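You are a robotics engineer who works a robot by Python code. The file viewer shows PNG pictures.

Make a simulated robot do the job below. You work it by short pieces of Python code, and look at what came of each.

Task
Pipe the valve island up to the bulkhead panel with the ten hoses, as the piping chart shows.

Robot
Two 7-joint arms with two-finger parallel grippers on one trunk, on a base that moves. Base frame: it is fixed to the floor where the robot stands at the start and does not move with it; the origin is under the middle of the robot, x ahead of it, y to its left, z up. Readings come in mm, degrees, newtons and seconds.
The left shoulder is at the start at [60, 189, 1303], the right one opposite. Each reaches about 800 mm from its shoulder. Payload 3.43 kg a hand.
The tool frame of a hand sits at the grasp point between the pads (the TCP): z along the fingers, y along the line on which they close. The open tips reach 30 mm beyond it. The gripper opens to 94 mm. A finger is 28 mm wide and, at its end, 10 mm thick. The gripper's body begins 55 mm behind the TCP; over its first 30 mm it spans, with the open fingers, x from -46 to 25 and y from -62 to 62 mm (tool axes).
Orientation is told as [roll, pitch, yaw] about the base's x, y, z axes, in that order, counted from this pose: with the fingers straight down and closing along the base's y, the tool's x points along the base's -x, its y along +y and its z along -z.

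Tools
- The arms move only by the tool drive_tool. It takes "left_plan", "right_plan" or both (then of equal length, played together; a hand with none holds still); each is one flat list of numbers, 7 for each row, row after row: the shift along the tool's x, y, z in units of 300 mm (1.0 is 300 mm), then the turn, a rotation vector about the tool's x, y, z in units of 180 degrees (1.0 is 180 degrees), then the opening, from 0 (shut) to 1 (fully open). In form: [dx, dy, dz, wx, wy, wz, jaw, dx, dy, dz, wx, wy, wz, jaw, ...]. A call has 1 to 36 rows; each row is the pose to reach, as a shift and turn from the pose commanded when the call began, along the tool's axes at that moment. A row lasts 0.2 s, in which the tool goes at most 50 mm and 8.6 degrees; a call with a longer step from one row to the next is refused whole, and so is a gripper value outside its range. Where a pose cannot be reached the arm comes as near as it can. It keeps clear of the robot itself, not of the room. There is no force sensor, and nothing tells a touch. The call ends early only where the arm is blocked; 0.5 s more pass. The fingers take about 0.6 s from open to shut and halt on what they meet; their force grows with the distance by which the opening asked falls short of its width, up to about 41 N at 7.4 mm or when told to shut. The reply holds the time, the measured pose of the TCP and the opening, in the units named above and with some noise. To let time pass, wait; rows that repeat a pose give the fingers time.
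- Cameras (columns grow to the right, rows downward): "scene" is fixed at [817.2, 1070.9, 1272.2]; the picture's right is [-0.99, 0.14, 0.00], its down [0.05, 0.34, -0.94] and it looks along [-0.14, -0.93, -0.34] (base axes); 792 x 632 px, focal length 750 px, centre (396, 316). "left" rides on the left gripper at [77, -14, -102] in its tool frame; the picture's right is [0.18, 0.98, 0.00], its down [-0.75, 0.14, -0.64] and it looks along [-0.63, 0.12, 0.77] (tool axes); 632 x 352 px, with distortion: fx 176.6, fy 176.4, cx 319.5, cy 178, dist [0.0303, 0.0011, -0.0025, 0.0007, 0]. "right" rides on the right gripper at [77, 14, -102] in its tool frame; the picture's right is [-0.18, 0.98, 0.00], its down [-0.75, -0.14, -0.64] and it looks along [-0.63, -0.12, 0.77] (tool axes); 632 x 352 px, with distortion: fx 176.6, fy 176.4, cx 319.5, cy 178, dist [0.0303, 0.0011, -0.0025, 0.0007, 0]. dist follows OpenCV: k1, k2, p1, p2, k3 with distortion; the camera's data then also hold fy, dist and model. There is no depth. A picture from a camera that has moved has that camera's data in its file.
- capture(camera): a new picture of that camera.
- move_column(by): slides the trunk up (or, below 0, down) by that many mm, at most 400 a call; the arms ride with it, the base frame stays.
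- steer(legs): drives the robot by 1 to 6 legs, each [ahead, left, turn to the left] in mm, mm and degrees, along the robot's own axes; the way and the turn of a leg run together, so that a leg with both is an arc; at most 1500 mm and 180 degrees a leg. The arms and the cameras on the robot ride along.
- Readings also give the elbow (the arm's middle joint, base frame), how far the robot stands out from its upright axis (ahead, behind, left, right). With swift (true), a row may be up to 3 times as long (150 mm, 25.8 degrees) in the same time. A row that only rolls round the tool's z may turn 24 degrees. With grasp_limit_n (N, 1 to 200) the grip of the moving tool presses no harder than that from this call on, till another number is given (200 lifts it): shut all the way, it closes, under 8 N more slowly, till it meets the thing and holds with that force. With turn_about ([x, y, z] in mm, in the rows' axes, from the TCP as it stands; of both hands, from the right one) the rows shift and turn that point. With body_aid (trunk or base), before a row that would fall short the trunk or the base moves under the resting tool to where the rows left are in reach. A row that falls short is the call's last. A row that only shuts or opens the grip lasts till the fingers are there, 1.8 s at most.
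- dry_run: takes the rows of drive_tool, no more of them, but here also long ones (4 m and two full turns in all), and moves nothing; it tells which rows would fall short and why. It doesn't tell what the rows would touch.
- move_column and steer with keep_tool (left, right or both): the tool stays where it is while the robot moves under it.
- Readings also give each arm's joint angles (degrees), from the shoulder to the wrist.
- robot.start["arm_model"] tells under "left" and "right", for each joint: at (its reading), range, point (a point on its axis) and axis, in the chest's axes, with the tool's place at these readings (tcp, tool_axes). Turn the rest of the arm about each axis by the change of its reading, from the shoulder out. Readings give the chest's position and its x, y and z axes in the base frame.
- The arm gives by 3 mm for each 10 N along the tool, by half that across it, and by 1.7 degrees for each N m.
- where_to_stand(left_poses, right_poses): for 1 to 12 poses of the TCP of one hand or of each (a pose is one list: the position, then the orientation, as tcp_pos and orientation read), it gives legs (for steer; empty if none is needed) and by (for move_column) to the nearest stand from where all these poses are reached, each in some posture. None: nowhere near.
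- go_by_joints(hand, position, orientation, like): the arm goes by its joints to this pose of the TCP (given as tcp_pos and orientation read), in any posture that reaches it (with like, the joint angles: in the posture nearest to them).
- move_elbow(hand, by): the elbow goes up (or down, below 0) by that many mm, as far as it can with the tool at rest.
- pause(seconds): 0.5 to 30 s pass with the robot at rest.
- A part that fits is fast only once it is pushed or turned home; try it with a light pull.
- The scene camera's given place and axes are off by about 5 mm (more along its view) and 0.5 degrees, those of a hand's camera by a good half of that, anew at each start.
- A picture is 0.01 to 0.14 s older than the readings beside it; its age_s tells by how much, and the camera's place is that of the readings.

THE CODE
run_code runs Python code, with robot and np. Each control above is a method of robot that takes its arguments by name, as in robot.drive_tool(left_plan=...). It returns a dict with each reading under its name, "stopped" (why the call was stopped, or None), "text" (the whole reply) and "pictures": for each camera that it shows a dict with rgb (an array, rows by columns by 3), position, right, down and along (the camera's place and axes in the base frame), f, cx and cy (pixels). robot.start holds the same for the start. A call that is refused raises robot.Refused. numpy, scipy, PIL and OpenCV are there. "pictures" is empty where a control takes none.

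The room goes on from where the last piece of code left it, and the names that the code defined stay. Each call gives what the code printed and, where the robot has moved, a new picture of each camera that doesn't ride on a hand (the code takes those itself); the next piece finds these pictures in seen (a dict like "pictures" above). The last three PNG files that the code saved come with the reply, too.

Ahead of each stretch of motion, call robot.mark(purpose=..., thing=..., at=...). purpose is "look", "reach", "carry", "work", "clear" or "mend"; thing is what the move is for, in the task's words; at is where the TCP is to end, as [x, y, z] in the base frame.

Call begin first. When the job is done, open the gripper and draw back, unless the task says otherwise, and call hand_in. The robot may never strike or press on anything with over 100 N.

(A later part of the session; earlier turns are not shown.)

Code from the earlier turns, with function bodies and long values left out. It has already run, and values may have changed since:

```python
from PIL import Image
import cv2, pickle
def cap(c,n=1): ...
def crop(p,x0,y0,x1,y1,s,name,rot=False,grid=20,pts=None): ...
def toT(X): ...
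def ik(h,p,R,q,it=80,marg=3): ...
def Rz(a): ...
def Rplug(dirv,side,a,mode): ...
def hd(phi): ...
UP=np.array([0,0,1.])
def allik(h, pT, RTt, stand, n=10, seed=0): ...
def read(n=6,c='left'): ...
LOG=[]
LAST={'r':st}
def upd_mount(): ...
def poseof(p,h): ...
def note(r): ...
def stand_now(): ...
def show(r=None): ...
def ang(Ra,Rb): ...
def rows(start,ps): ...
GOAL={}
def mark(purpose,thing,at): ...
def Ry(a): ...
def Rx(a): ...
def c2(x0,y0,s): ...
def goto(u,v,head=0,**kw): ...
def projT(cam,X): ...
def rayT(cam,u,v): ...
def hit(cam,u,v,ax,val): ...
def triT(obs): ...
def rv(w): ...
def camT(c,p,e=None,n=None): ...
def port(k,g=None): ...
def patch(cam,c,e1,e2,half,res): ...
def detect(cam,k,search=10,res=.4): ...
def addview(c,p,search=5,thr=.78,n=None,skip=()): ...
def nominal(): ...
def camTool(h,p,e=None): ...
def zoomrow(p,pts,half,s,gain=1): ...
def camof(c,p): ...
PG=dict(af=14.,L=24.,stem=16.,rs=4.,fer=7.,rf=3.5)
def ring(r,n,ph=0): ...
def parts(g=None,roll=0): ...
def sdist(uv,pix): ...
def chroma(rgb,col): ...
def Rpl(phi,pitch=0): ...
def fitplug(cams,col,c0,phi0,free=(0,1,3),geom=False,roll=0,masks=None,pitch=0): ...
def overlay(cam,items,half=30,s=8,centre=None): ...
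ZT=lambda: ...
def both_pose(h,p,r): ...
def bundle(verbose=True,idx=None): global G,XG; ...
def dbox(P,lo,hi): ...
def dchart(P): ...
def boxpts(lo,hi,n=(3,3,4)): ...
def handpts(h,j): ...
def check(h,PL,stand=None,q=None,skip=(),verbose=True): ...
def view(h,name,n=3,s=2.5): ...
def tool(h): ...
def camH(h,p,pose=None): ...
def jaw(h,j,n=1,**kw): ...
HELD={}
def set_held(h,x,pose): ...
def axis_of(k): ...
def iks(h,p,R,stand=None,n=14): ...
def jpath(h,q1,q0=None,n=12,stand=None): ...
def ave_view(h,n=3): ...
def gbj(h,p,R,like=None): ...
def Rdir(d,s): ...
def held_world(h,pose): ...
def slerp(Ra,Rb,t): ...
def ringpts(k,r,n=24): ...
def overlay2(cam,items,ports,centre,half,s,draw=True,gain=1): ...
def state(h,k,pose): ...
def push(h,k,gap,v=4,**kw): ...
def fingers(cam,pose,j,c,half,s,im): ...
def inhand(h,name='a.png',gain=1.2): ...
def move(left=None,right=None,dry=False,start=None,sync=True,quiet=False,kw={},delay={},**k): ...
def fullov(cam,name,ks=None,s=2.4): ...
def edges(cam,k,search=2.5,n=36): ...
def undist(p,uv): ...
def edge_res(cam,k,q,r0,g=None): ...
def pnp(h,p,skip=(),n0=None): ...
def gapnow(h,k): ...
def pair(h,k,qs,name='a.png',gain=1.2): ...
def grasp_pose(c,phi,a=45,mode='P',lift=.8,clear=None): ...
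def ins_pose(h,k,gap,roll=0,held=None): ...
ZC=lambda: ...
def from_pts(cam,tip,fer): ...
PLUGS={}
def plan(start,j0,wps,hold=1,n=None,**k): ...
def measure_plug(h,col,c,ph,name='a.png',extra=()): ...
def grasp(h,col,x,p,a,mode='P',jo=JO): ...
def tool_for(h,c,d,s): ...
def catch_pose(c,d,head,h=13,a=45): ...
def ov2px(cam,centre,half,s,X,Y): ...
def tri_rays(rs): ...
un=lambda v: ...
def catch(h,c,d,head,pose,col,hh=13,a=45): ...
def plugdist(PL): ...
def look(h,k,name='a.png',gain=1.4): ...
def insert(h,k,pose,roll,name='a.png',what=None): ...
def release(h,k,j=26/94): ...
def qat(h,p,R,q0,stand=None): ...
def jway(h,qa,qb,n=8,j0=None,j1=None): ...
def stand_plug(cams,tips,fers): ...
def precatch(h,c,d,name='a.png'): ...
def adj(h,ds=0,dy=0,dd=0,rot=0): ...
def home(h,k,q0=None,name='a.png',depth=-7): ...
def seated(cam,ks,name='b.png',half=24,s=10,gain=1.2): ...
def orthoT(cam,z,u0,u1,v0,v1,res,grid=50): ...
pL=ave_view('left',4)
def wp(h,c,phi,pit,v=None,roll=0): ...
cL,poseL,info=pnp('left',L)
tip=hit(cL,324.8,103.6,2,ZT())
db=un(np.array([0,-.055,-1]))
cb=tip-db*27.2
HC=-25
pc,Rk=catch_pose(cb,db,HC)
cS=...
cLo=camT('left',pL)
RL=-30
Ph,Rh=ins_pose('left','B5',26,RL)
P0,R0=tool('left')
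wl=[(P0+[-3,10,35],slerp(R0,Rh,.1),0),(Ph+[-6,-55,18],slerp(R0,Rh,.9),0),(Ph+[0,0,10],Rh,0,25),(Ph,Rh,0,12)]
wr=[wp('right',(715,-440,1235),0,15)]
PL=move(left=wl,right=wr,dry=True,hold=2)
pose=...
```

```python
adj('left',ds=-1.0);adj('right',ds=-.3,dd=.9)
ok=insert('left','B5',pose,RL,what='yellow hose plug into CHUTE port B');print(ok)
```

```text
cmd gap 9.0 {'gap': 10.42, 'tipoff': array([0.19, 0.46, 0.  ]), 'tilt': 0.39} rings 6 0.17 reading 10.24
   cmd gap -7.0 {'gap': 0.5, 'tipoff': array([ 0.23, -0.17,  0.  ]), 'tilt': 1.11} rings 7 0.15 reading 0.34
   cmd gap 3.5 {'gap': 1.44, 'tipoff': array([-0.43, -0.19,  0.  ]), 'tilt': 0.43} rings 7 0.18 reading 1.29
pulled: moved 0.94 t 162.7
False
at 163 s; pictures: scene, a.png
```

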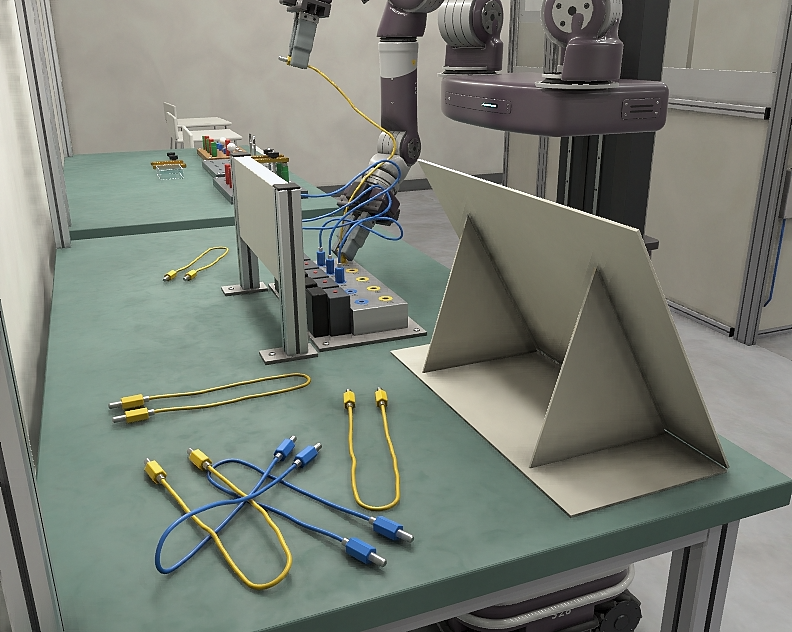

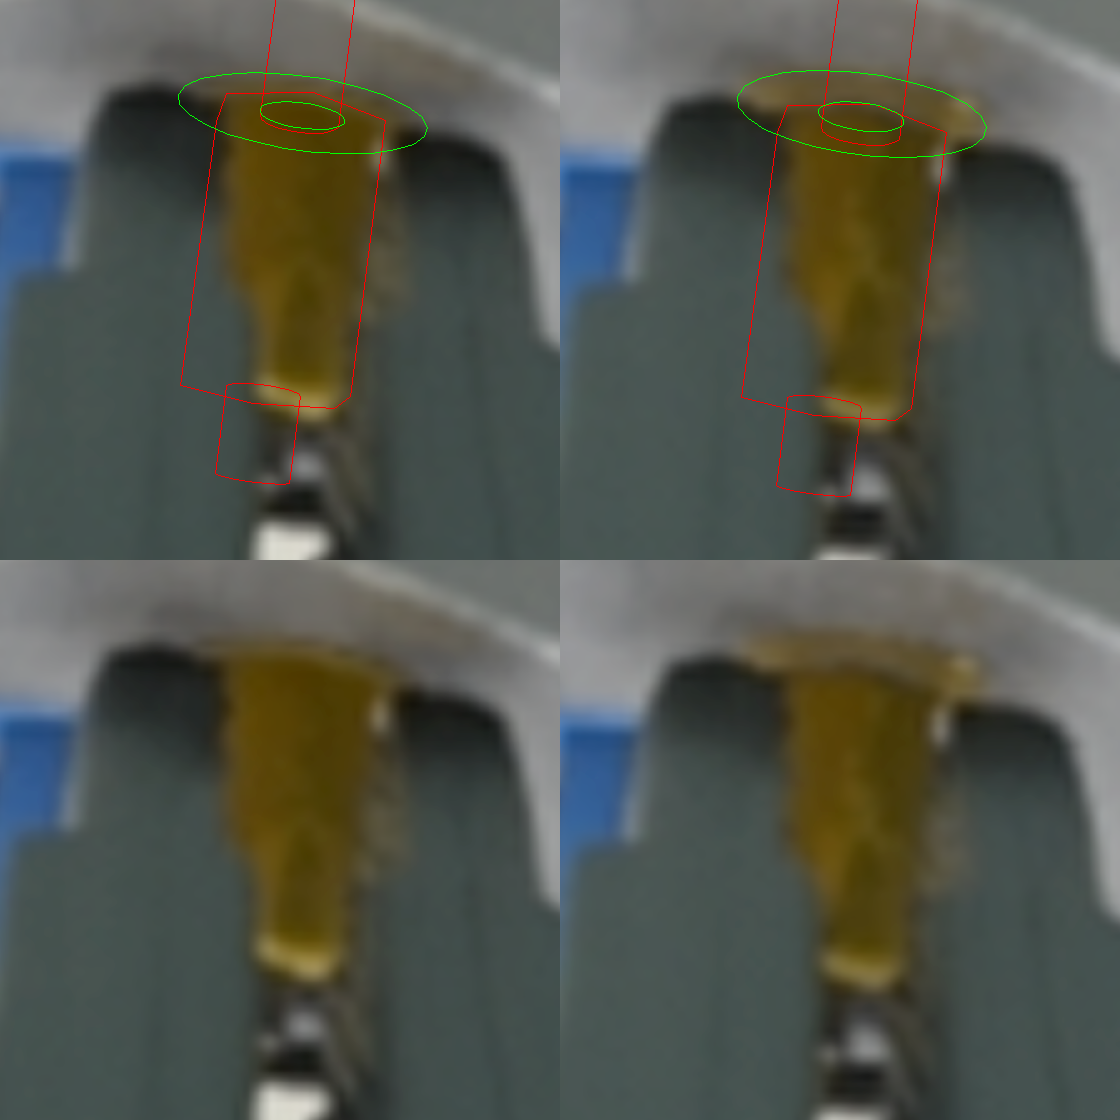

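```python
mark('work','yellow hose plug into CHUTE port B',ins_pose('left','B5',0,RL)[0])
r=push('left','B5',-9,quiet=True,hold=3);q1=gapnow('left','B5')
S=cap('scene',6);cS=camT('scene',S);it=[held_world('left',q1[2])];ctr=port('B5')+[0,0,8]
im=np.hstack([fingers(cS,q1[2],11.9/94,ctr,16,20,overlay2(cS,it,['B5'],ctr,16,20,True,1.4)),overlay2(cS,it,['B5'],ctr,16,20,False,1.4)])
im2=np.hstack([overlay2(q1[1],it,['B5'],ctr,20,16,d,1.8) for d in (True,False)])
Image.fromarray(np.vstack([im,im2])).save('a.png')
```

```text
cmd gap -9.0 {'gap': 0.32, 'tipoff': array([-0.41, -0.69,  0.  ]), 'tilt': 1.42} rings 7 0.16 reading 0.23
at 164 s; pictures: scene, a.png
```

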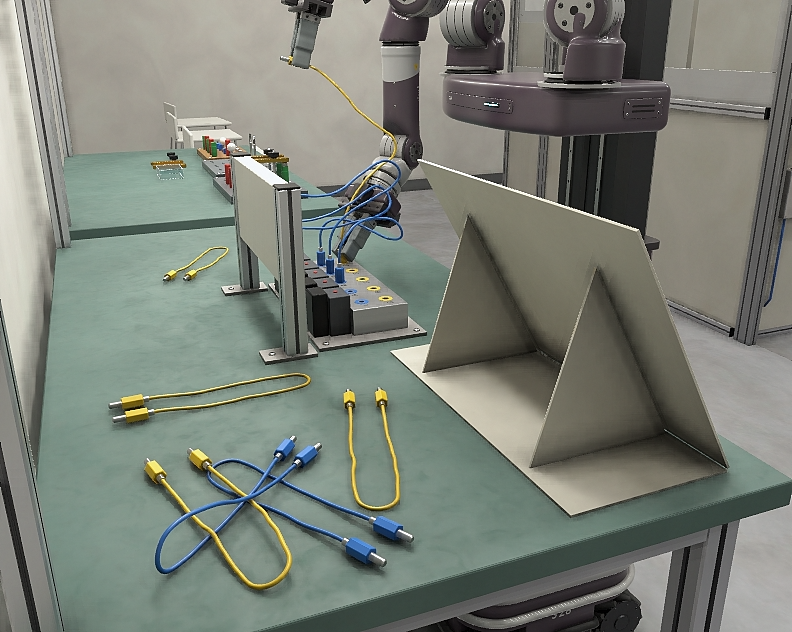

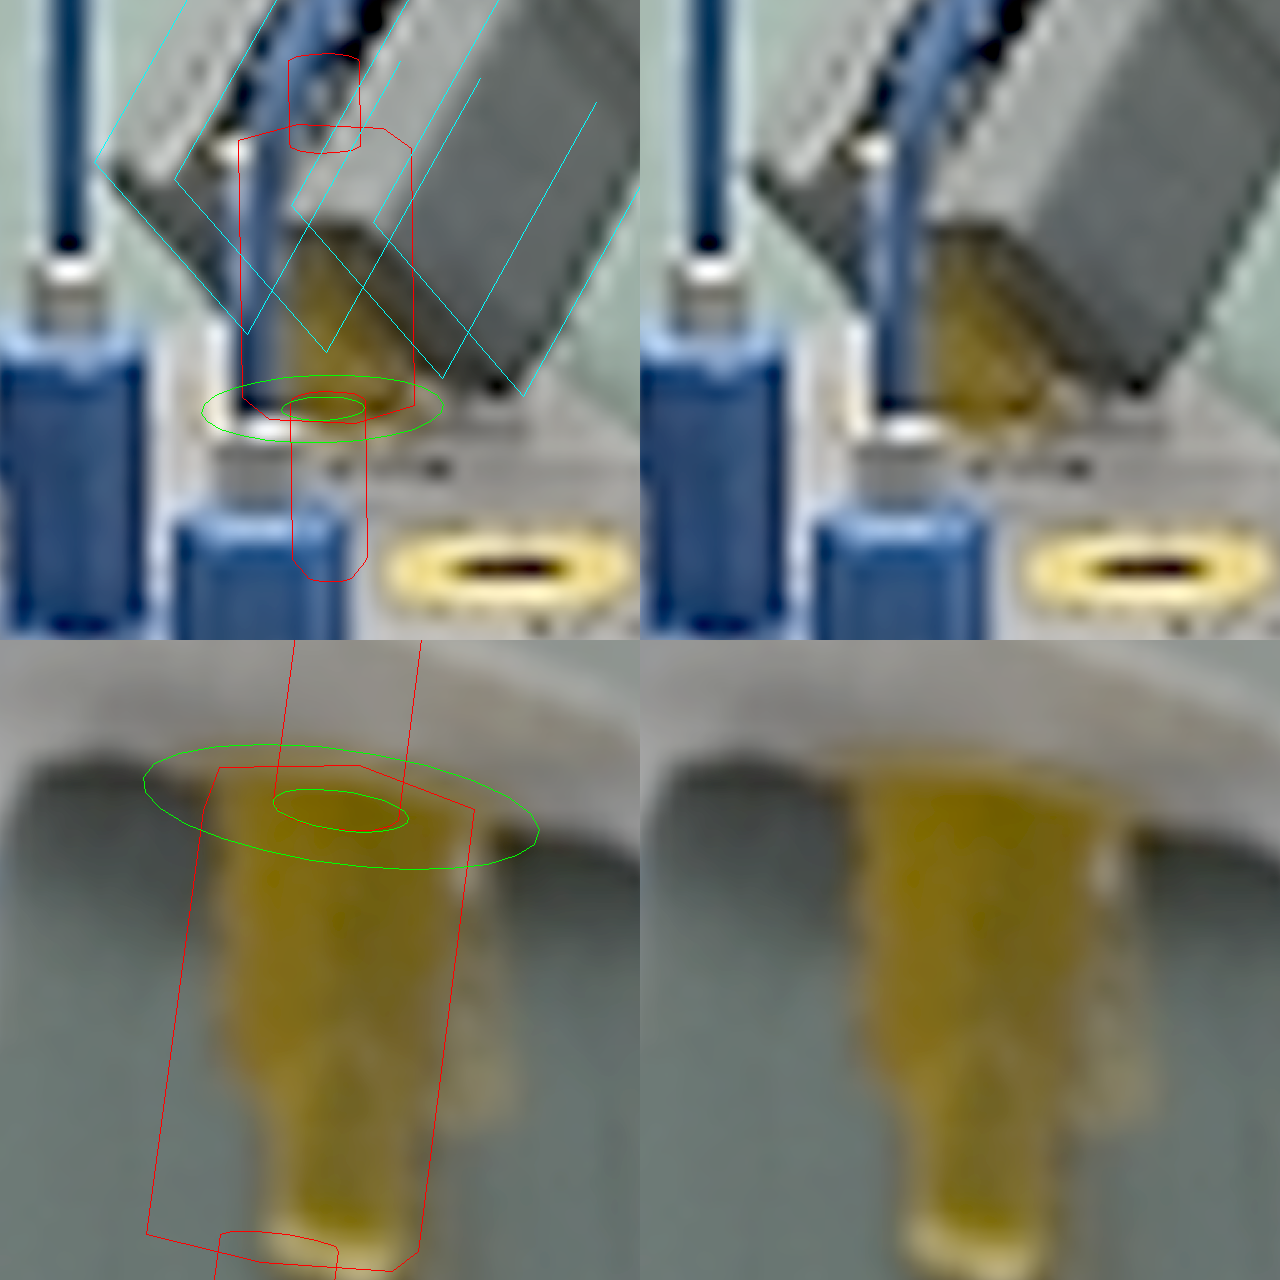

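```python
r=push('left','B5',.32+2.8,v=3,quiet=True,hold=3);q2=gapnow('left','B5');pair('left','B5',(q1,q2))
```

```text
cmd gap 3.12 {'gap': 1.09, 'tipoff': array([-0.23, -0.32,  0.  ]), 'tilt': 0.5} rings 7 0.19 reading 0.94
at 166 s; pictures: scene, a.png
```

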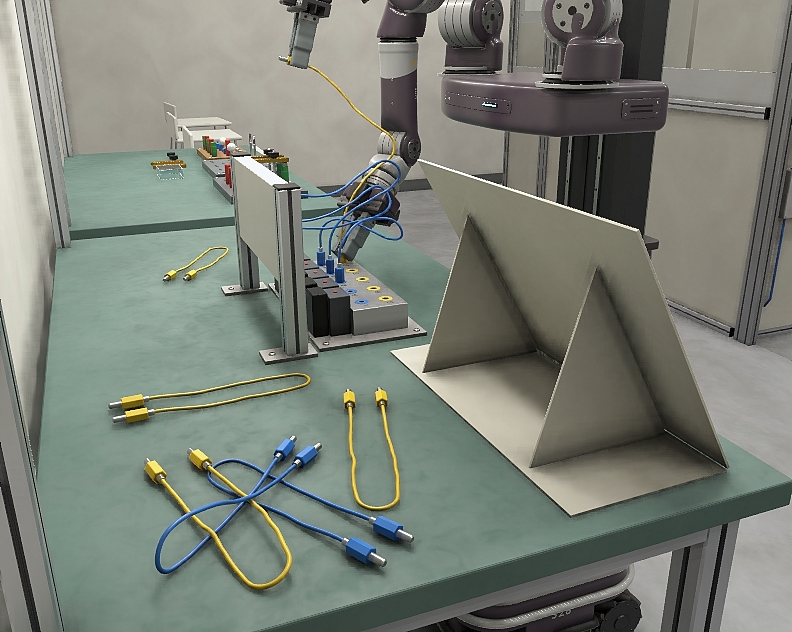

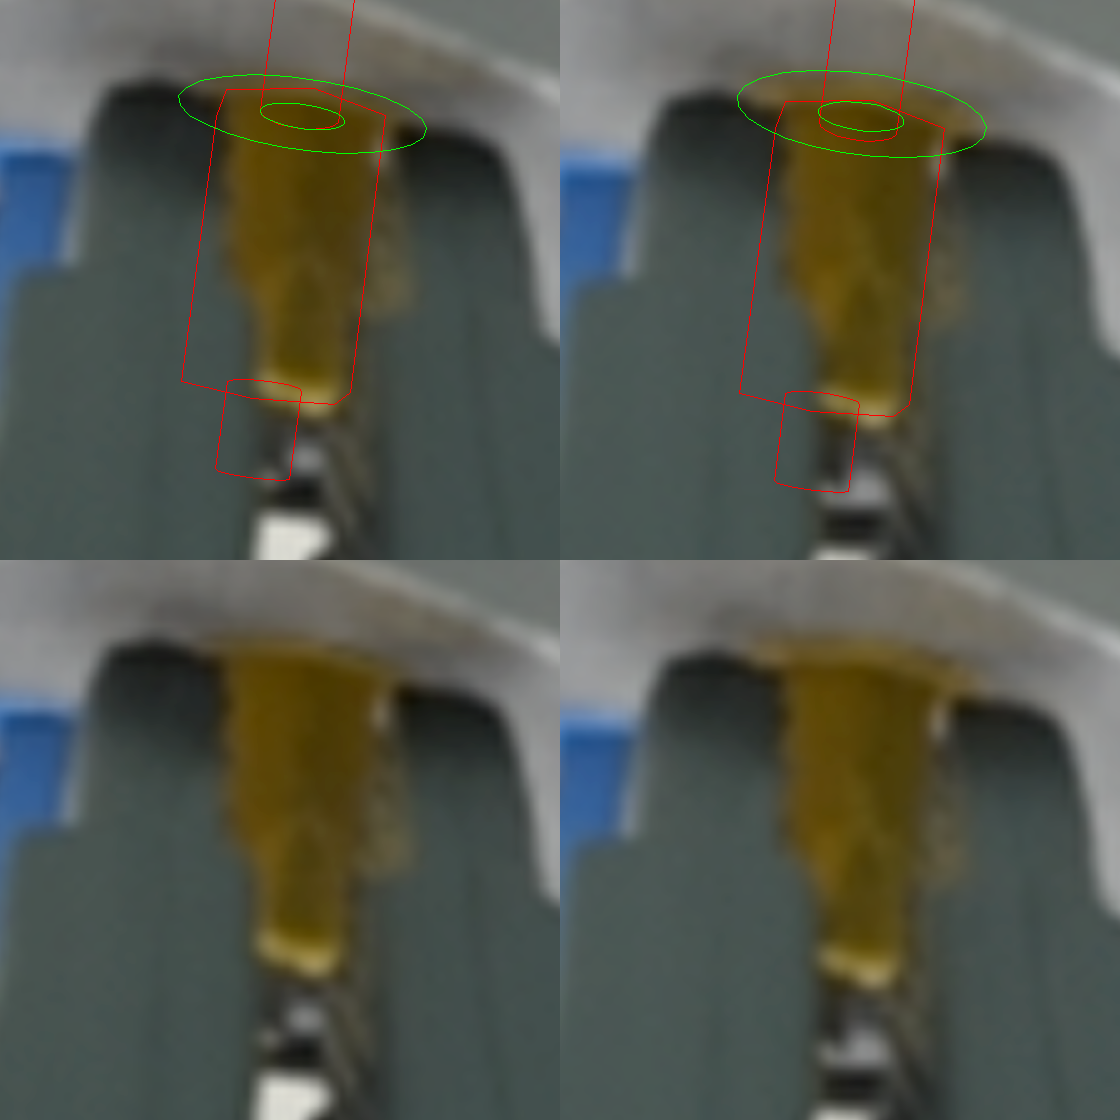

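```python
print(len(LOG))
for i,(h,tp,ori,cp,Rc_) in enumerate(LOG):
    P=toT(tp)
    for k in ['A5','A4','A3','B5','P9','P3','P10']:
        if (k[0]=='P')==(h=='right'):
            ax=axis_of(k);d=P-port(k);lat=d-ax*(d@ax)
            if np.linalg.norm(lat)<27 and -65<d@ax<0: print(i//2,h,k,'back',round(-d@ax,2),'lat',lat.round(2),np.round(ori,2))
```

```text
152
11 left A5 back 55.95 lat [-17.63  -0.97   0.  ] [  0.1 -45.1  13.6]
11 left B5 back 55.95 lat [20.3  -0.68  0.  ] [  0.1 -45.1  13.6]
12 left A5 back 41.45 lat [-15.42   0.56   0.  ] [ -0.3 -45.2  14.1]
12 left B5 back 41.45 lat [22.51  0.85  0.  ] [ -0.3 -45.2  14.1]
13 left A5 back 34.25 lat [-15.89  -0.56   0.  ] [ -0.3 -45.3  14.1]
13 left B5 back 34.25 lat [22.04 -0.27  0.  ] [ -0.3 -45.3  14.1]
14 left A5 back 34.25 lat [-16.01  -0.64   0.  ] [ -0.4 -45.5  14.1]
14 left B5 back 34.25 lat [21.92 -0.34  0.  ] [ -0.4 -45.5  14.1]
15 left A5 back 33.95 lat [-14.69   0.18   0.  ] [ -0.4 -44.4  13.9]
15 left B5 back 33.95 lat [23.24  0.48  0.  ] [ -0.4 -44.4  13.9]
16 left A5 back 34.35 lat [-15.64   0.51   0.  ] [ -0.5 -44.3  14. ]
16 left B5 back 34.35 lat [22.29  0.8   0.  ] [ -0.5 -44.3  14. ]
17 right P9 back 59.41 lat [-0.07  8.49 22.67] [  27.3   41.8 -147.1]
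18 right P9 back 41.41 lat [-0.06  7.16 22.47] [  27.4   41.6 -147.3]
19 right P9 back 31.06 lat [-0.07  8.64 22.47] [  27.2   41.2 -147.5]
20 right P9 back 31.37 lat [-0.07  8.61 22.07] [  27.4   41.7 -147.3]
21 right P9 back 30.89 lat [-0.07  8.08 21.97] [  27.2   41.7 -147.4]
29 left A4 back 58.65 lat [-16.38   5.87   0.  ] [  0.1 -45.2  -6.1]
30 left A4 back 47.05 lat [-16.1    4.88   0.  ] [  0.1 -45.5  -6.1]
31 left A4 back 42.65 lat [-14.48   5.21   0.  ] [  0.1 -45.1  -6. ]
32 left A4 back 32.75 lat [-17.4   5.9   0. ] [  0.1 -45.8  -6.1]
33 left A4 back 33.65 lat [-14.44   5.41   0.  ] [  0.  -44.9  -6.1]
34 left A4 back 31.25 lat [-16.19   5.82   0.  ] [ -0.1 -45.   -6.4]
35 right P3 back 60.78 lat [-0.08  9.67 21.97] [  24.1   32.3 -152.6]
36 right P3 back 41.76 lat [-0.07  8.71 25.37] [  23.8   32.9 -152.7]
37 right P3 back 29.88 lat [-0.08  8.89 24.17] [  23.7   32.3 -152.7]
38 right P3 back 31.62 lat [-0.07  7.66 25.17] [  23.9   33.1 -152.5]
39 right P3 back 30.0 lat [-0.07  8.4  24.67] [  23.9   32.2 -152.5]
47 left A3 back 57.85 lat [-14.54   6.1    0.  ] [  0.  -45.   -4.4]
48 left A3 back 43.35 lat [-14.59   4.57   0.  ] [  0.3 -45.1  -4.1]
49 left A3 back 32.35 lat [-14.19   3.65   0.  ] [  0.1 -45.4  -3.9]
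50 left A3 back 35.15 lat [-14.17   3.75   0.  ] [  0.1 -44.6  -3.9]
51 left A3 back 32.65 lat [-15.22   6.26   0.  ] [  0.2 -45.6  -4. ]
52 left A3 back 36.45 lat [-14.37   4.21   0.  ] [  0.  -44.7  -4. ]
53 left A3 back 32.85 lat [-14.65   3.45   0.  ] [  0.1 -45.6  -4. ]
54 left A3 back 33.25 lat [-14.19   3.24   0.  ] [  0.  -44.6  -4. ]
55 left A3 back 32.25 lat [-16.14   4.52   0.  ] [  0.2 -45.3  -4.1]
56 right P10 back 60.12 lat [  0.08 -10.    21.07] [-33.   40.  171.2]
57 right P10 back 42.66 lat [ 0.08 -9.75 21.37] [-33.7  39.8 170.7]
58 right P10 back 32.35 lat [  0.09 -10.12  22.27] [-33.   39.2 171.2]
59 right P10 back 32.11 lat [ 0.07 -8.74 22.17] [-33.7  39.8 170.6]
60 right P10 back 30.1 lat [ 0.08 -9.33 22.37] [-33.7  39.8 170.6]
70 left B5 back 57.85 lat [-15.22  -7.9    0.  ] [ -0.4 -44.8  43.8]
71 left B5 back 42.05 lat [-16.19  -9.42   0.  ] [ -0.1 -45.3  44. ]
72 left B5 back 32.55 lat [-15.75 -10.14   0.  ] [ -0.3 -46.2  44.3]
73 left B5 back 33.65 lat [-15.85  -9.7    0.  ] [  0.  -44.5  43.8]
74 left B5 back 32.45 lat [-16.3  -10.32   0.  ] [ -0.3 -46.4  44.4]
75 left B5 back 32.65 lat [-14.49  -9.61   0.  ] [  0.  -44.5  43.9]
at 166 s; pictures: none, as the robot has not moved
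```

```python
mark('mend','yellow hose plug in CHUTE port B',ins_pose('left','B5',0,RL)[0])
QS=[]
for g in (-1.2,-2.6,-4.6,1.6,2.4):
    r=push('left','B5',g,v=3,quiet=True,hold=2);QS.append(gapnow('left','B5'))
ctr=port('B5')+[0,0,9]
Image.fromarray(np.hstack([overlay2(q[1],[],['B5'],ctr,20,12,False,1.6)[:,110:370] for q in [q1,q2]+QS])).save('a.png')
```

```text
cmd gap -1.2 {'gap': 0.72, 'tipoff': array([-0.24, -0.08,  0.  ]), 'tilt': 0.24} rings 7 0.16 reading 0.56
   cmd gap -2.6 {'gap': 0.52, 'tipoff': array([-0.26, -0.33,  0.  ]), 'tilt': 0.5} rings 7 0.17 reading 0.4
   cmd gap -4.6 {'gap': 0.98, 'tipoff': array([-0.85, -0.93,  0.  ]), 'tilt': 0.75} rings 7 0.16 reading 0.83
   cmd gap 1.6 {'gap': 0.48, 'tipoff': array([-0.45,  0.25,  0.  ]), 'tilt': 0.28} rings 7 0.19 reading 0.3
   cmd gap 2.4 {'gap': 0.48, 'tipoff': array([-0.5 ,  0.26,  0.  ]), 'tilt': 0.28} rings 7 0.18 reading 0.3
at 170 s; pictures: scene, a.png
```

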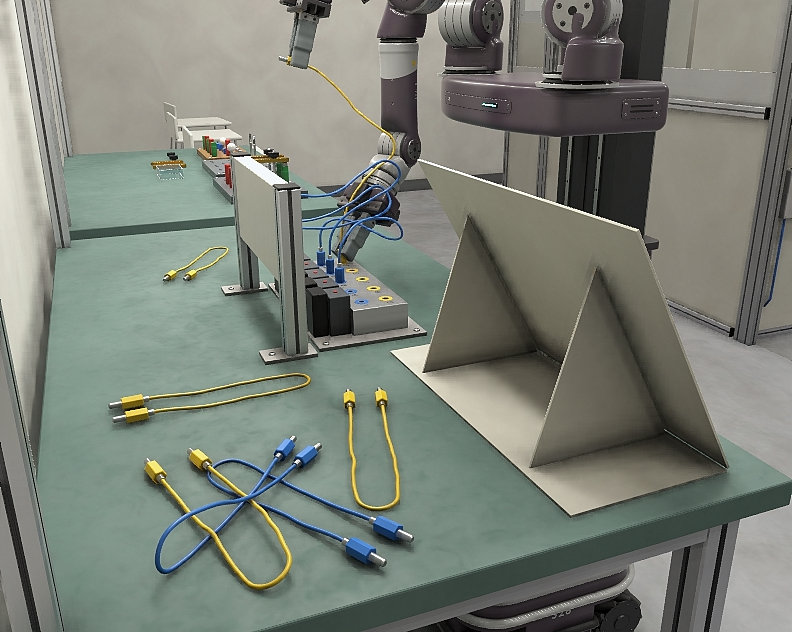

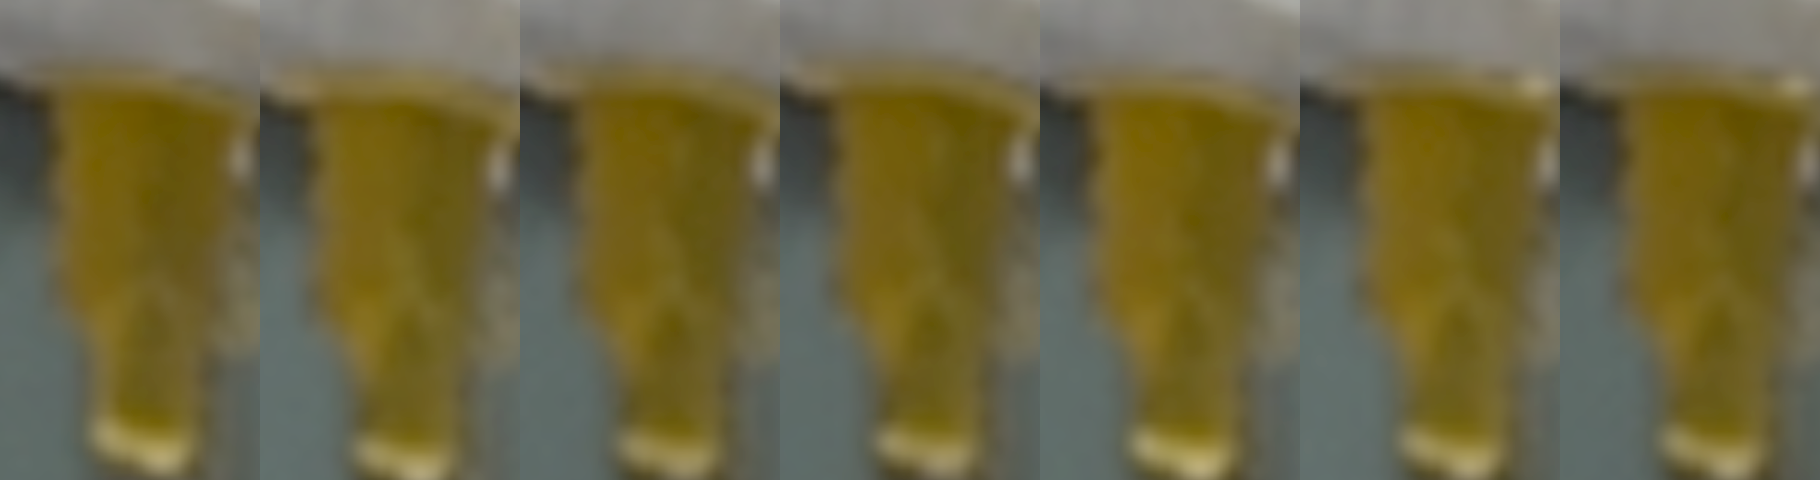

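```python
def ringedge(h,k,q,show=False):
    # apparent distance (mm along the plug) of the ring's near edge, measured in the hand-fixed picture
    p=q[0];t,Rm,_=camTool(h,p);camt=(t,Rm,p);H=HELD[h];d=H['d'];s=np.array([d[2],0,-d[0]])*np.sign(d[0])
    tc=t-H['c'];tc=un(tc-d*(tc@d));y=np.cross(d,tc)
    gs=np.arange(-3,5,.05);prof=[]
    for g in gs:
        X=np.array([H['c']+d*(PG['L']/2+g)+10.5*(np.cos(a)*tc+np.sin(a)*y) for a in np.radians(np.linspace(-30,30,13))])
        uv=projT(camt,X).astype(np.float32);im=cv2.remap(p['rgb'].astype(np.float32),uv[None,:,0],uv[None,:,1],cv2.INTER_CUBIC)[0].mean(0);prof.append(im)
    return gs,np.array(prof)
import matplotlib;matplotlib.use('Agg');import matplotlib.pyplot as plt
fig,ax=plt.subplots(1,2,figsize=(14,6))
for q,l in zip([q1,q2]+QS,['-9','3.1','-1.2','-2.6','-4.6','1.6','2.4']):
    gs,pr=ringedge('left','B5',q);ax[0].plot(gs,pr[:,2],label=l);ax[1].plot(gs,pr[:,0],label=l)
    b=pr[:,2];mid=(b[-10:].mean()+b[:10].mean())/2;print(l,round(gs[np.argmin(np.abs(b-mid))],2))
ax[0].legend();fig.savefig('a.png')
```

```text
Traceback (most recent call last):
  File "code103", line 11, in <module>
    import matplotlib;matplotlib.use('Agg');import matplotlib.pyplot as plt
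    ^^^^^^^^^^^^^^^^^
ModuleNotFoundError: No module named 'matplotlib'
at 170 s; pictures: none, as the robot has not moved
```

```python
def gapimg(h,k,q):
    gs,pr=ringedge(h,k,q);b=pr[:,2] if k[0]=='B' else pr[:,0]
    db=np.convolve(np.gradient(b),np.ones(9)/9,'same');i=np.argmax(db[10:-10])+10;w=np.clip(db[i-10:i+11]-.6*db[i],0,None)
    return round(float((gs[i-10:i+11]*w).sum()/w.sum()),2)
for q,l in zip([q1,q2]+QS,['-9','3.1','-1.2','-2.6','-4.6','1.6','2.4']):
    gs,pr=ringedge('left','B5',q);print(l,gapimg('left','B5',q),pr[30:110:6,2].round().astype(int))
Image.fromarray(np.hstack([(255*(np.array(Image.fromarray(q[0]['rgb'][135:180,298:328]).resize((270,405),Image.BICUBIC))/255.)**.6).astype(np.uint8) for q in [q1,q2]+QS])).save('a.png')
```

```text
-9 -0.16 [22 28 34 39 47 56 64 70 73 75 77 78 79 80]
3.1 1.02 [13 19 24 27 31 35 41 48 56 65 72 77 81 83]
-1.2 0.97 [10 16 21 25 30 34 40 48 55 63 69 73 77 78]
-2.6 0.86 [11 17 22 26 31 36 42 50 57 65 71 75 78 80]
-4.6 0.19 [20 28 34 39 46 53 61 69 74 78 81 82 83 84]
1.6 0.46 [13 20 27 33 40 47 54 62 69 76 80 83 85 86]
2.4 0.5 [12 18 24 30 37 43 49 56 63 69 74 76 78 79]
at 170 s; pictures: a.png
```

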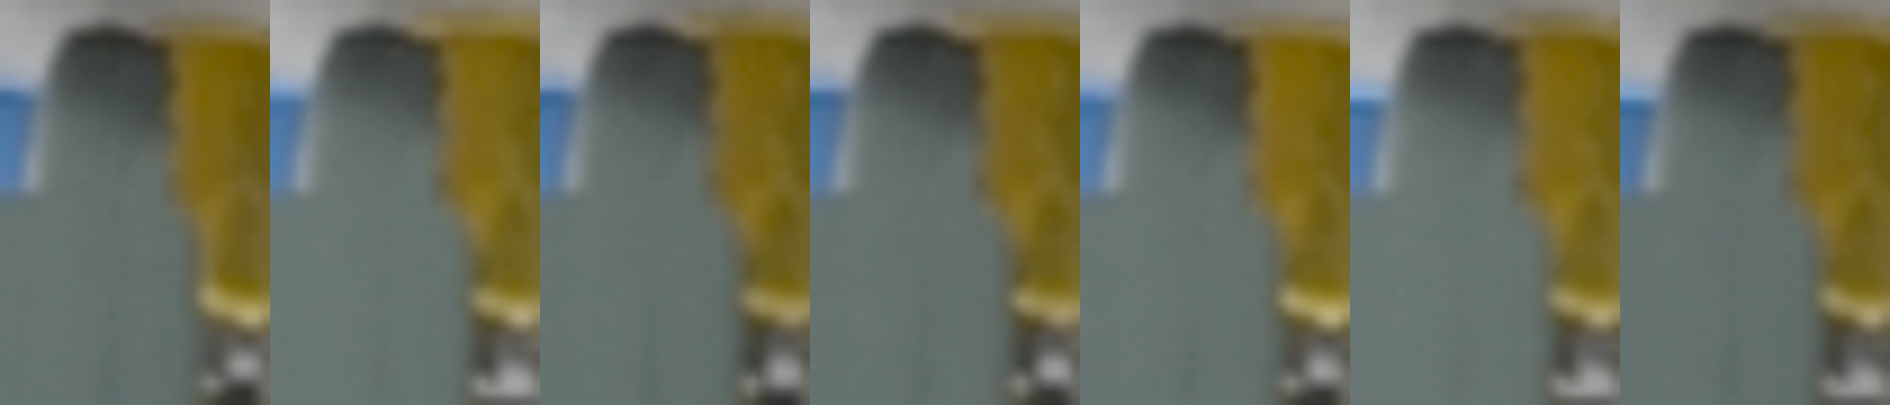

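```python
S=cap('scene',5);cS=camT('scene',S);crop(S,150,235,240,290,14,'b.png',grid=5)
P,R=GOAL['left'];mark('clear','yellow hose plug in CHUTE port B',P-60*R[:,2]);release('left','B5')
P,R=GOAL['left'];Rl=catch_pose(np.array([715,-590,886.]),-UP,-30)[1]
wl=[(P-45*R[:,2]+[0,0,0],R,None,30),((595,-450,985),slerp(R,Rl,.3),40/94),((590,-515,975),Rl,45/94)]
Ph,Rh=ins_pose('right','P5',28,0)
wr=[(Ph+[-22,-10,30],Rh,0),(Ph,Rh,0,15)]
PL=move(left=wl,right=wr,dry=True,hold=2,delay={'right':3});check('left',PL['left']);check('right',PL['right'])
```

```text
left released 26.6 None
14 rows: left hand would fall short: row 5, 6, 7 (row 5: the arm would meet the other arm; short by 15.0 mm and 4.0 degrees; another posture of the arm reaches the last pose; with body_aid the robot looks for a place from which the rows are in reach)
right hand would fall short: row 8, 9, 10, 11, 12, 13, 14 (row 8: the arm would meet the other arm; short by 9.0 mm and 1.0 degrees; the last pose is in reach with the trunk moved by -50.0 mm; with body_aid the robot looks for a place from which the rows are in reach)
left ik worst 0.1 end q [-59  40  52  90  29 -47   1] near: [(('fing', 'block'), 6, 0)]
right ik worst 0.2 end q [-26  62  -8  82   0  44  26] near: []
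at 171 s; pictures: scene, b.png
```

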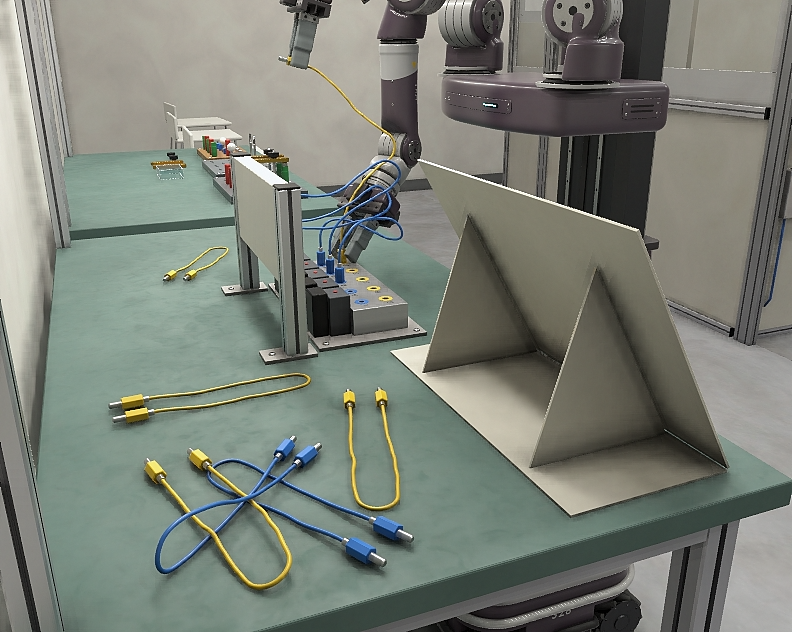

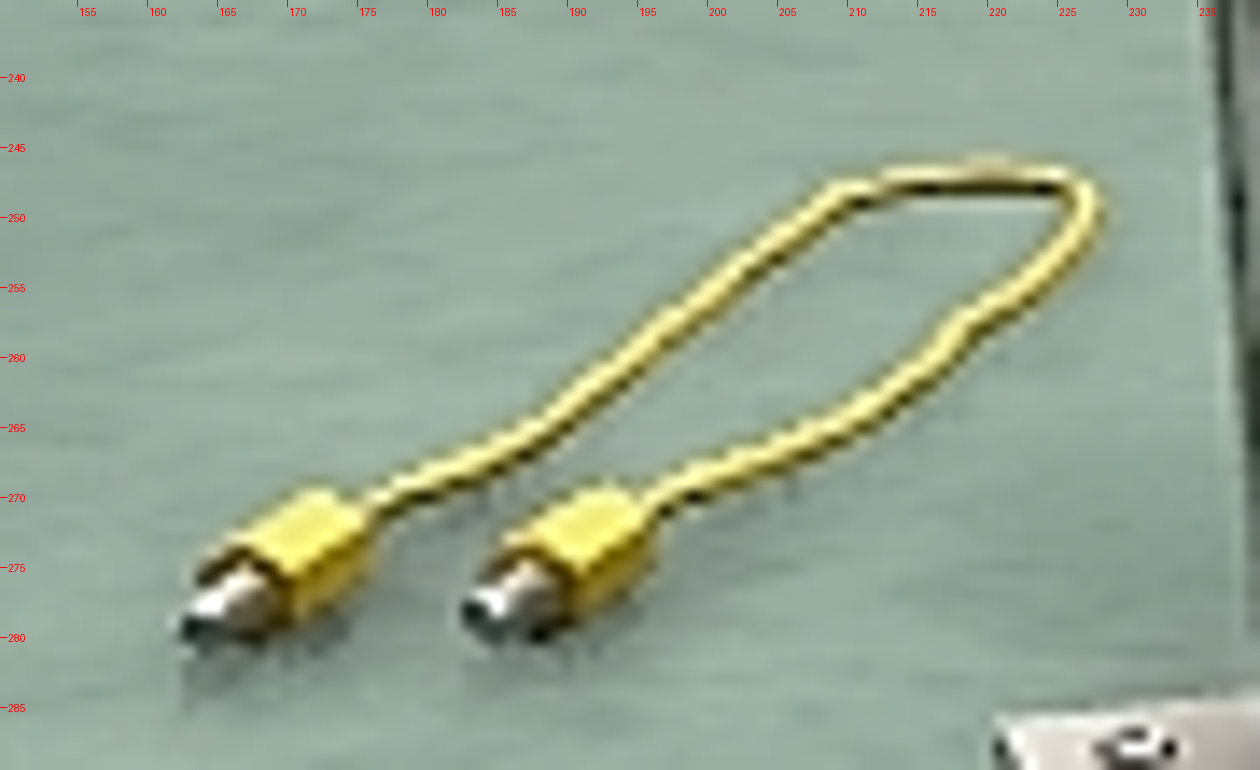

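```python
for nm,t,f in (('Y4a',(184.5,278.3),(196,270.5)),('Y4b',(164.3,279),(175.5,271))):
    PLUGS[nm]=from_pts(cS,t,f);x,e=fitplug([cS],'yellow',*PLUGS[nm]);print(nm,PLUGS[nm],x[:4],e)
P,R=GOAL['left']
for pos,hdg in (((620,-385,975),30),((610,-410,975),0),((605,-430,970),-20),((600,-450,960),-35),((610,-410,970),-30)):
    Rl=catch_pose(np.array([715,-590,886.]),-UP,hdg)[1]
    wl=[(P-40*R[:,2],R,None,30),(pos,Rl,45/94)]
    print(pos,hdg);PL=move(left=wl,right=wr+[(*ins_pose('right','P5',-5,0),0)],dry=True,hold=2,delay={'right':3})
```

```text
Y4a (array([ 912.35, -510.45,  867.55]), 58.25917242345836) [ 913.79 -506.2   867.55   63.04] 0.12443902403056499
Y4b (array([ 947.45, -520.96,  867.55]), 60.8769229463722) [ 948.62 -516.41  867.55   62.34] 0.1055496886299183
(620, -385, 975) 30
15 rows: every row is in reach
(610, -410, 975) 0
15 rows: every row is in reach
(605, -430, 970) -20
15 rows: every row is in reach
(600, -450, 960) -35
15 rows: every row is in reach
(610, -410, 970) -30
15 rows: every row is in reach
at 171 s; pictures: scene
```

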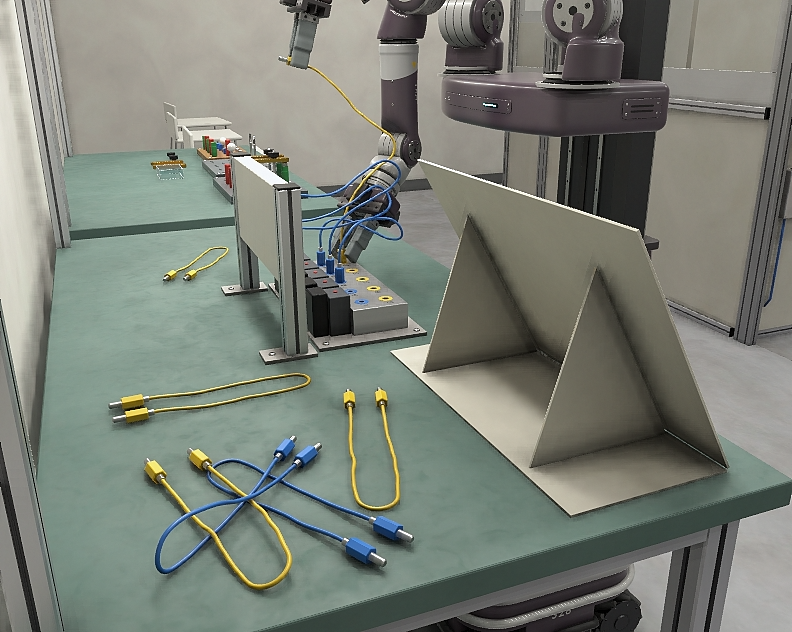

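```python
Rl=catch_pose(np.array([715,-590,886.]),-UP,-30)[1]
wl=[(P-40*R[:,2],R,None,30),((612,-425,968),slerp(R,Rl,.35),40/94),((602,-455,962),Rl,45/94)]
PL=move(left=wl,right=wr,dry=True,hold=2,delay={'right':3});check('left',PL['left']);check('right',PL['right'])
if PL['ok']:
    mark('carry','yellow hose to panel port 5',Ph);move(left=wl,right=wr,hold=2,delay={'right':3})
    p=ave_view('right');cam,pose,info=pnp('right',p);print(info,state('right','P5',pose))
    it=[held_world('right',pose)]
    Image.fromarray(np.hstack([overlay2(cam,it,['P5'],it[0][0]+[20,0,0],44,8,d,1.2) for d in (True,False)])).save('a.png');fullov(cam,'b.png')
```

```text
14 rows: every row is in reach
left ik worst 0.1 end q [-50  39  57  93  17 -54   4] near: [(('fing', 'block'), 6, 0)]
right ik worst 0.2 end q [-26  62  -8  82   0  44  26] near: []
left t 175.2 rows 14 err [-1.11 -2.49 -1.48] ang 0.32 w 44.8 q [-51  29  73  82  20 -49   2]
right t 175.2 rows 14 err [-0.67 -2.47  0.1 ] ang 0.35 w 13.5 q [-26  60  -6  83   0  43  26]
({'A1': 14, 'A2': 20, 'P1': 29, 'P2': 36, 'P4': 36, 'P6': 36, 'P7': 25, 'P8': 36}, 0.12, array([-0.22,  0.1 , -1.16,  0.09,  0.03, -0.07, -0.01, -0.12])) {'gap': 29.07, 'tipoff': array([ 0.02, -2.26, -1.25]), 'tilt': 0.28}
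at 175 s; pictures: scene, a.png, b.png
```

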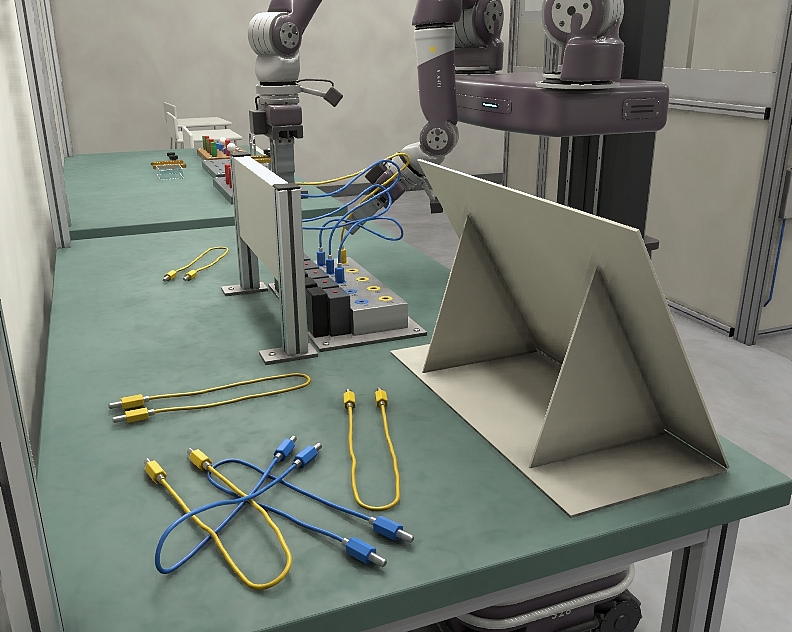

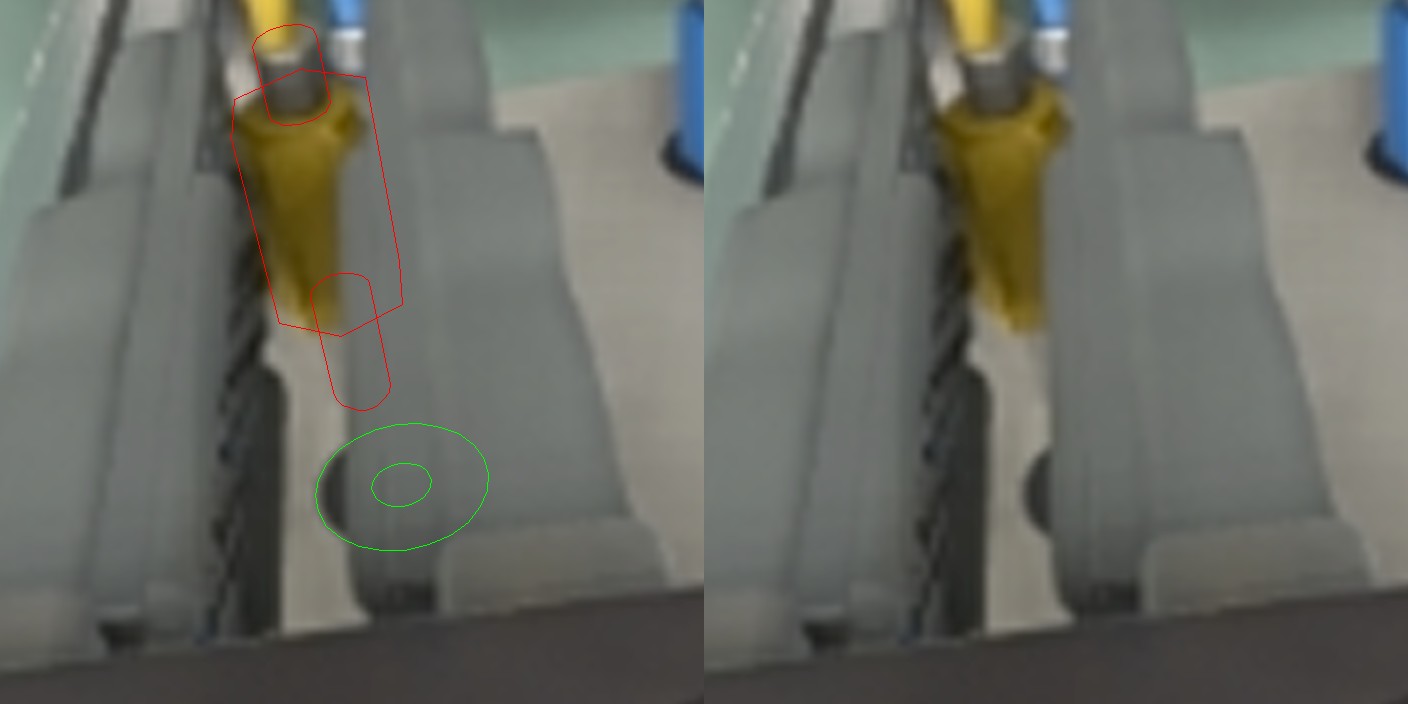

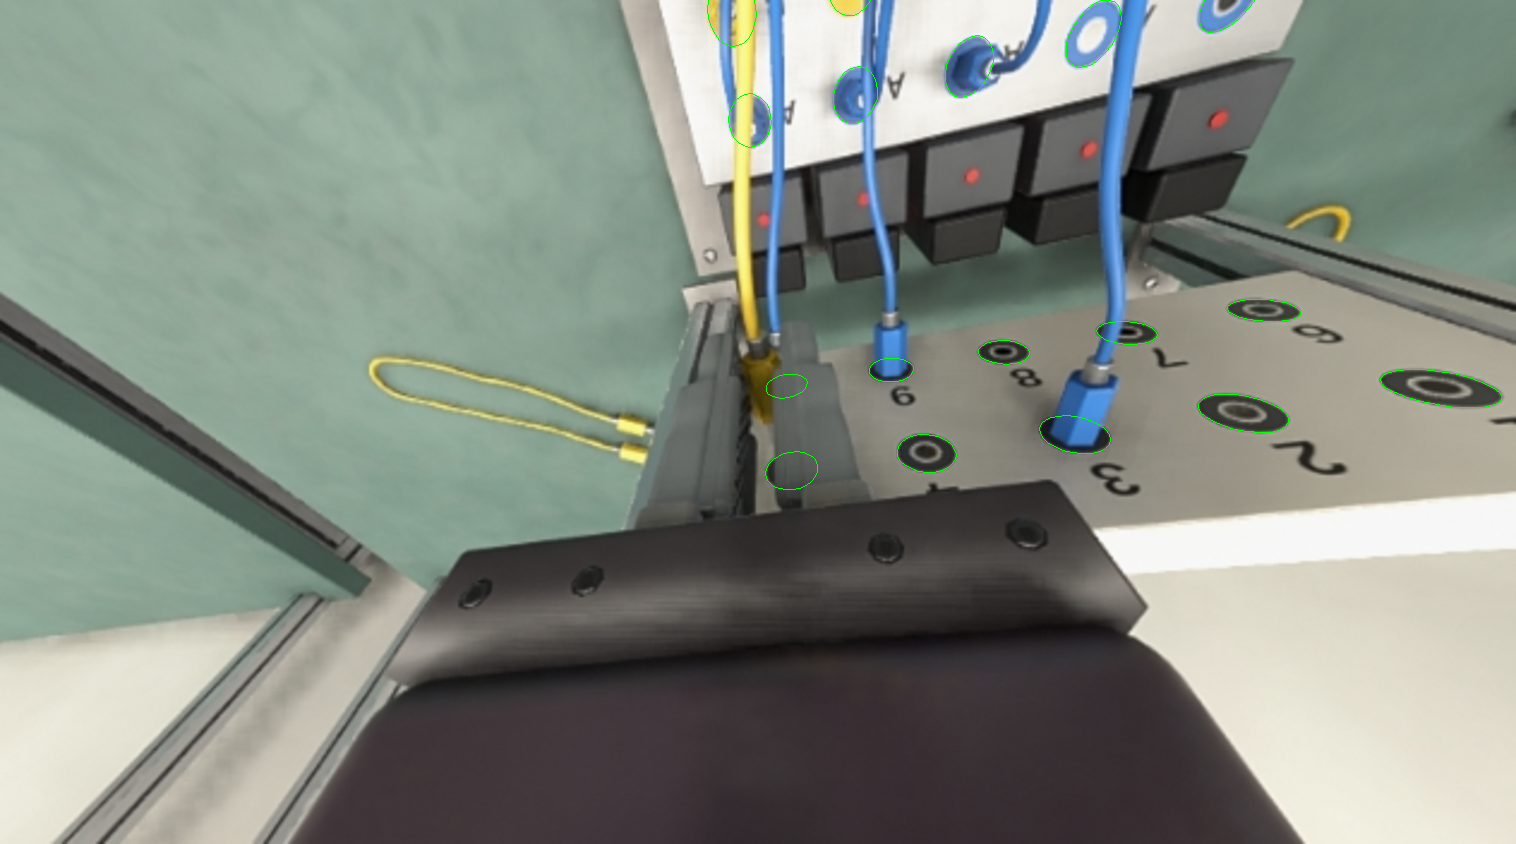

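```python
def home(h,k,q0=None,name='a.png',depth=None,pull=None):
    a=abs(np.degrees(np.arctan2(HELD[h]['d'][0],HELD[h]['d'][2])));cm=.15+.15*np.cos(np.radians(a))**2+.009   # mm per N
    depth=-31*cm if depth is None else depth;pull=7.5*cm if pull is None else pull
    r=push(h,k,depth,quiet=True,hold=2);q1=gapnow(h,k);g=state(h,k,q1[2])['gap']
    if g>1.3 or r['stopped']: print('NOT HOME');pair(h,k,(q1,),name);return False
    r=push(h,k,g+pull,quiet=True,hold=2);q2=gapnow(h,k);g2=state(h,k,q2[2])['gap'];LAST['q']=(q1,q2)
    pair(h,k,(q1,q2),name);print('pulled: moved',round(g2-g,2),'t',r['clock'],'ring edge',[gapimg(h,k,q) for q in (q1,q2)] if k[0]!='P' else '');return g2-g<.6
ok=insert('right','P5',pose,0,what='yellow hose plug into panel port 5');print(ok)
```

```text
cmd gap 9.0 {'gap': 10.64, 'tipoff': array([-0.  ,  0.15,  0.69]), 'tilt': 0.11} rings 6 0.13 reading 9.71
   cmd gap -4.93 {'gap': 0.7, 'tipoff': array([-0.  ,  0.07,  0.83]), 'tilt': 0.43} rings 6 0.11 reading 0.76
   cmd gap 1.89 {'gap': 0.85, 'tipoff': array([-0.  ,  0.03,  1.11]), 'tilt': 0.24} rings 6 0.12 reading 0.42
pulled: moved 0.15 t 179.3 ring edge 
True
at 179 s; pictures: scene, a.png
```

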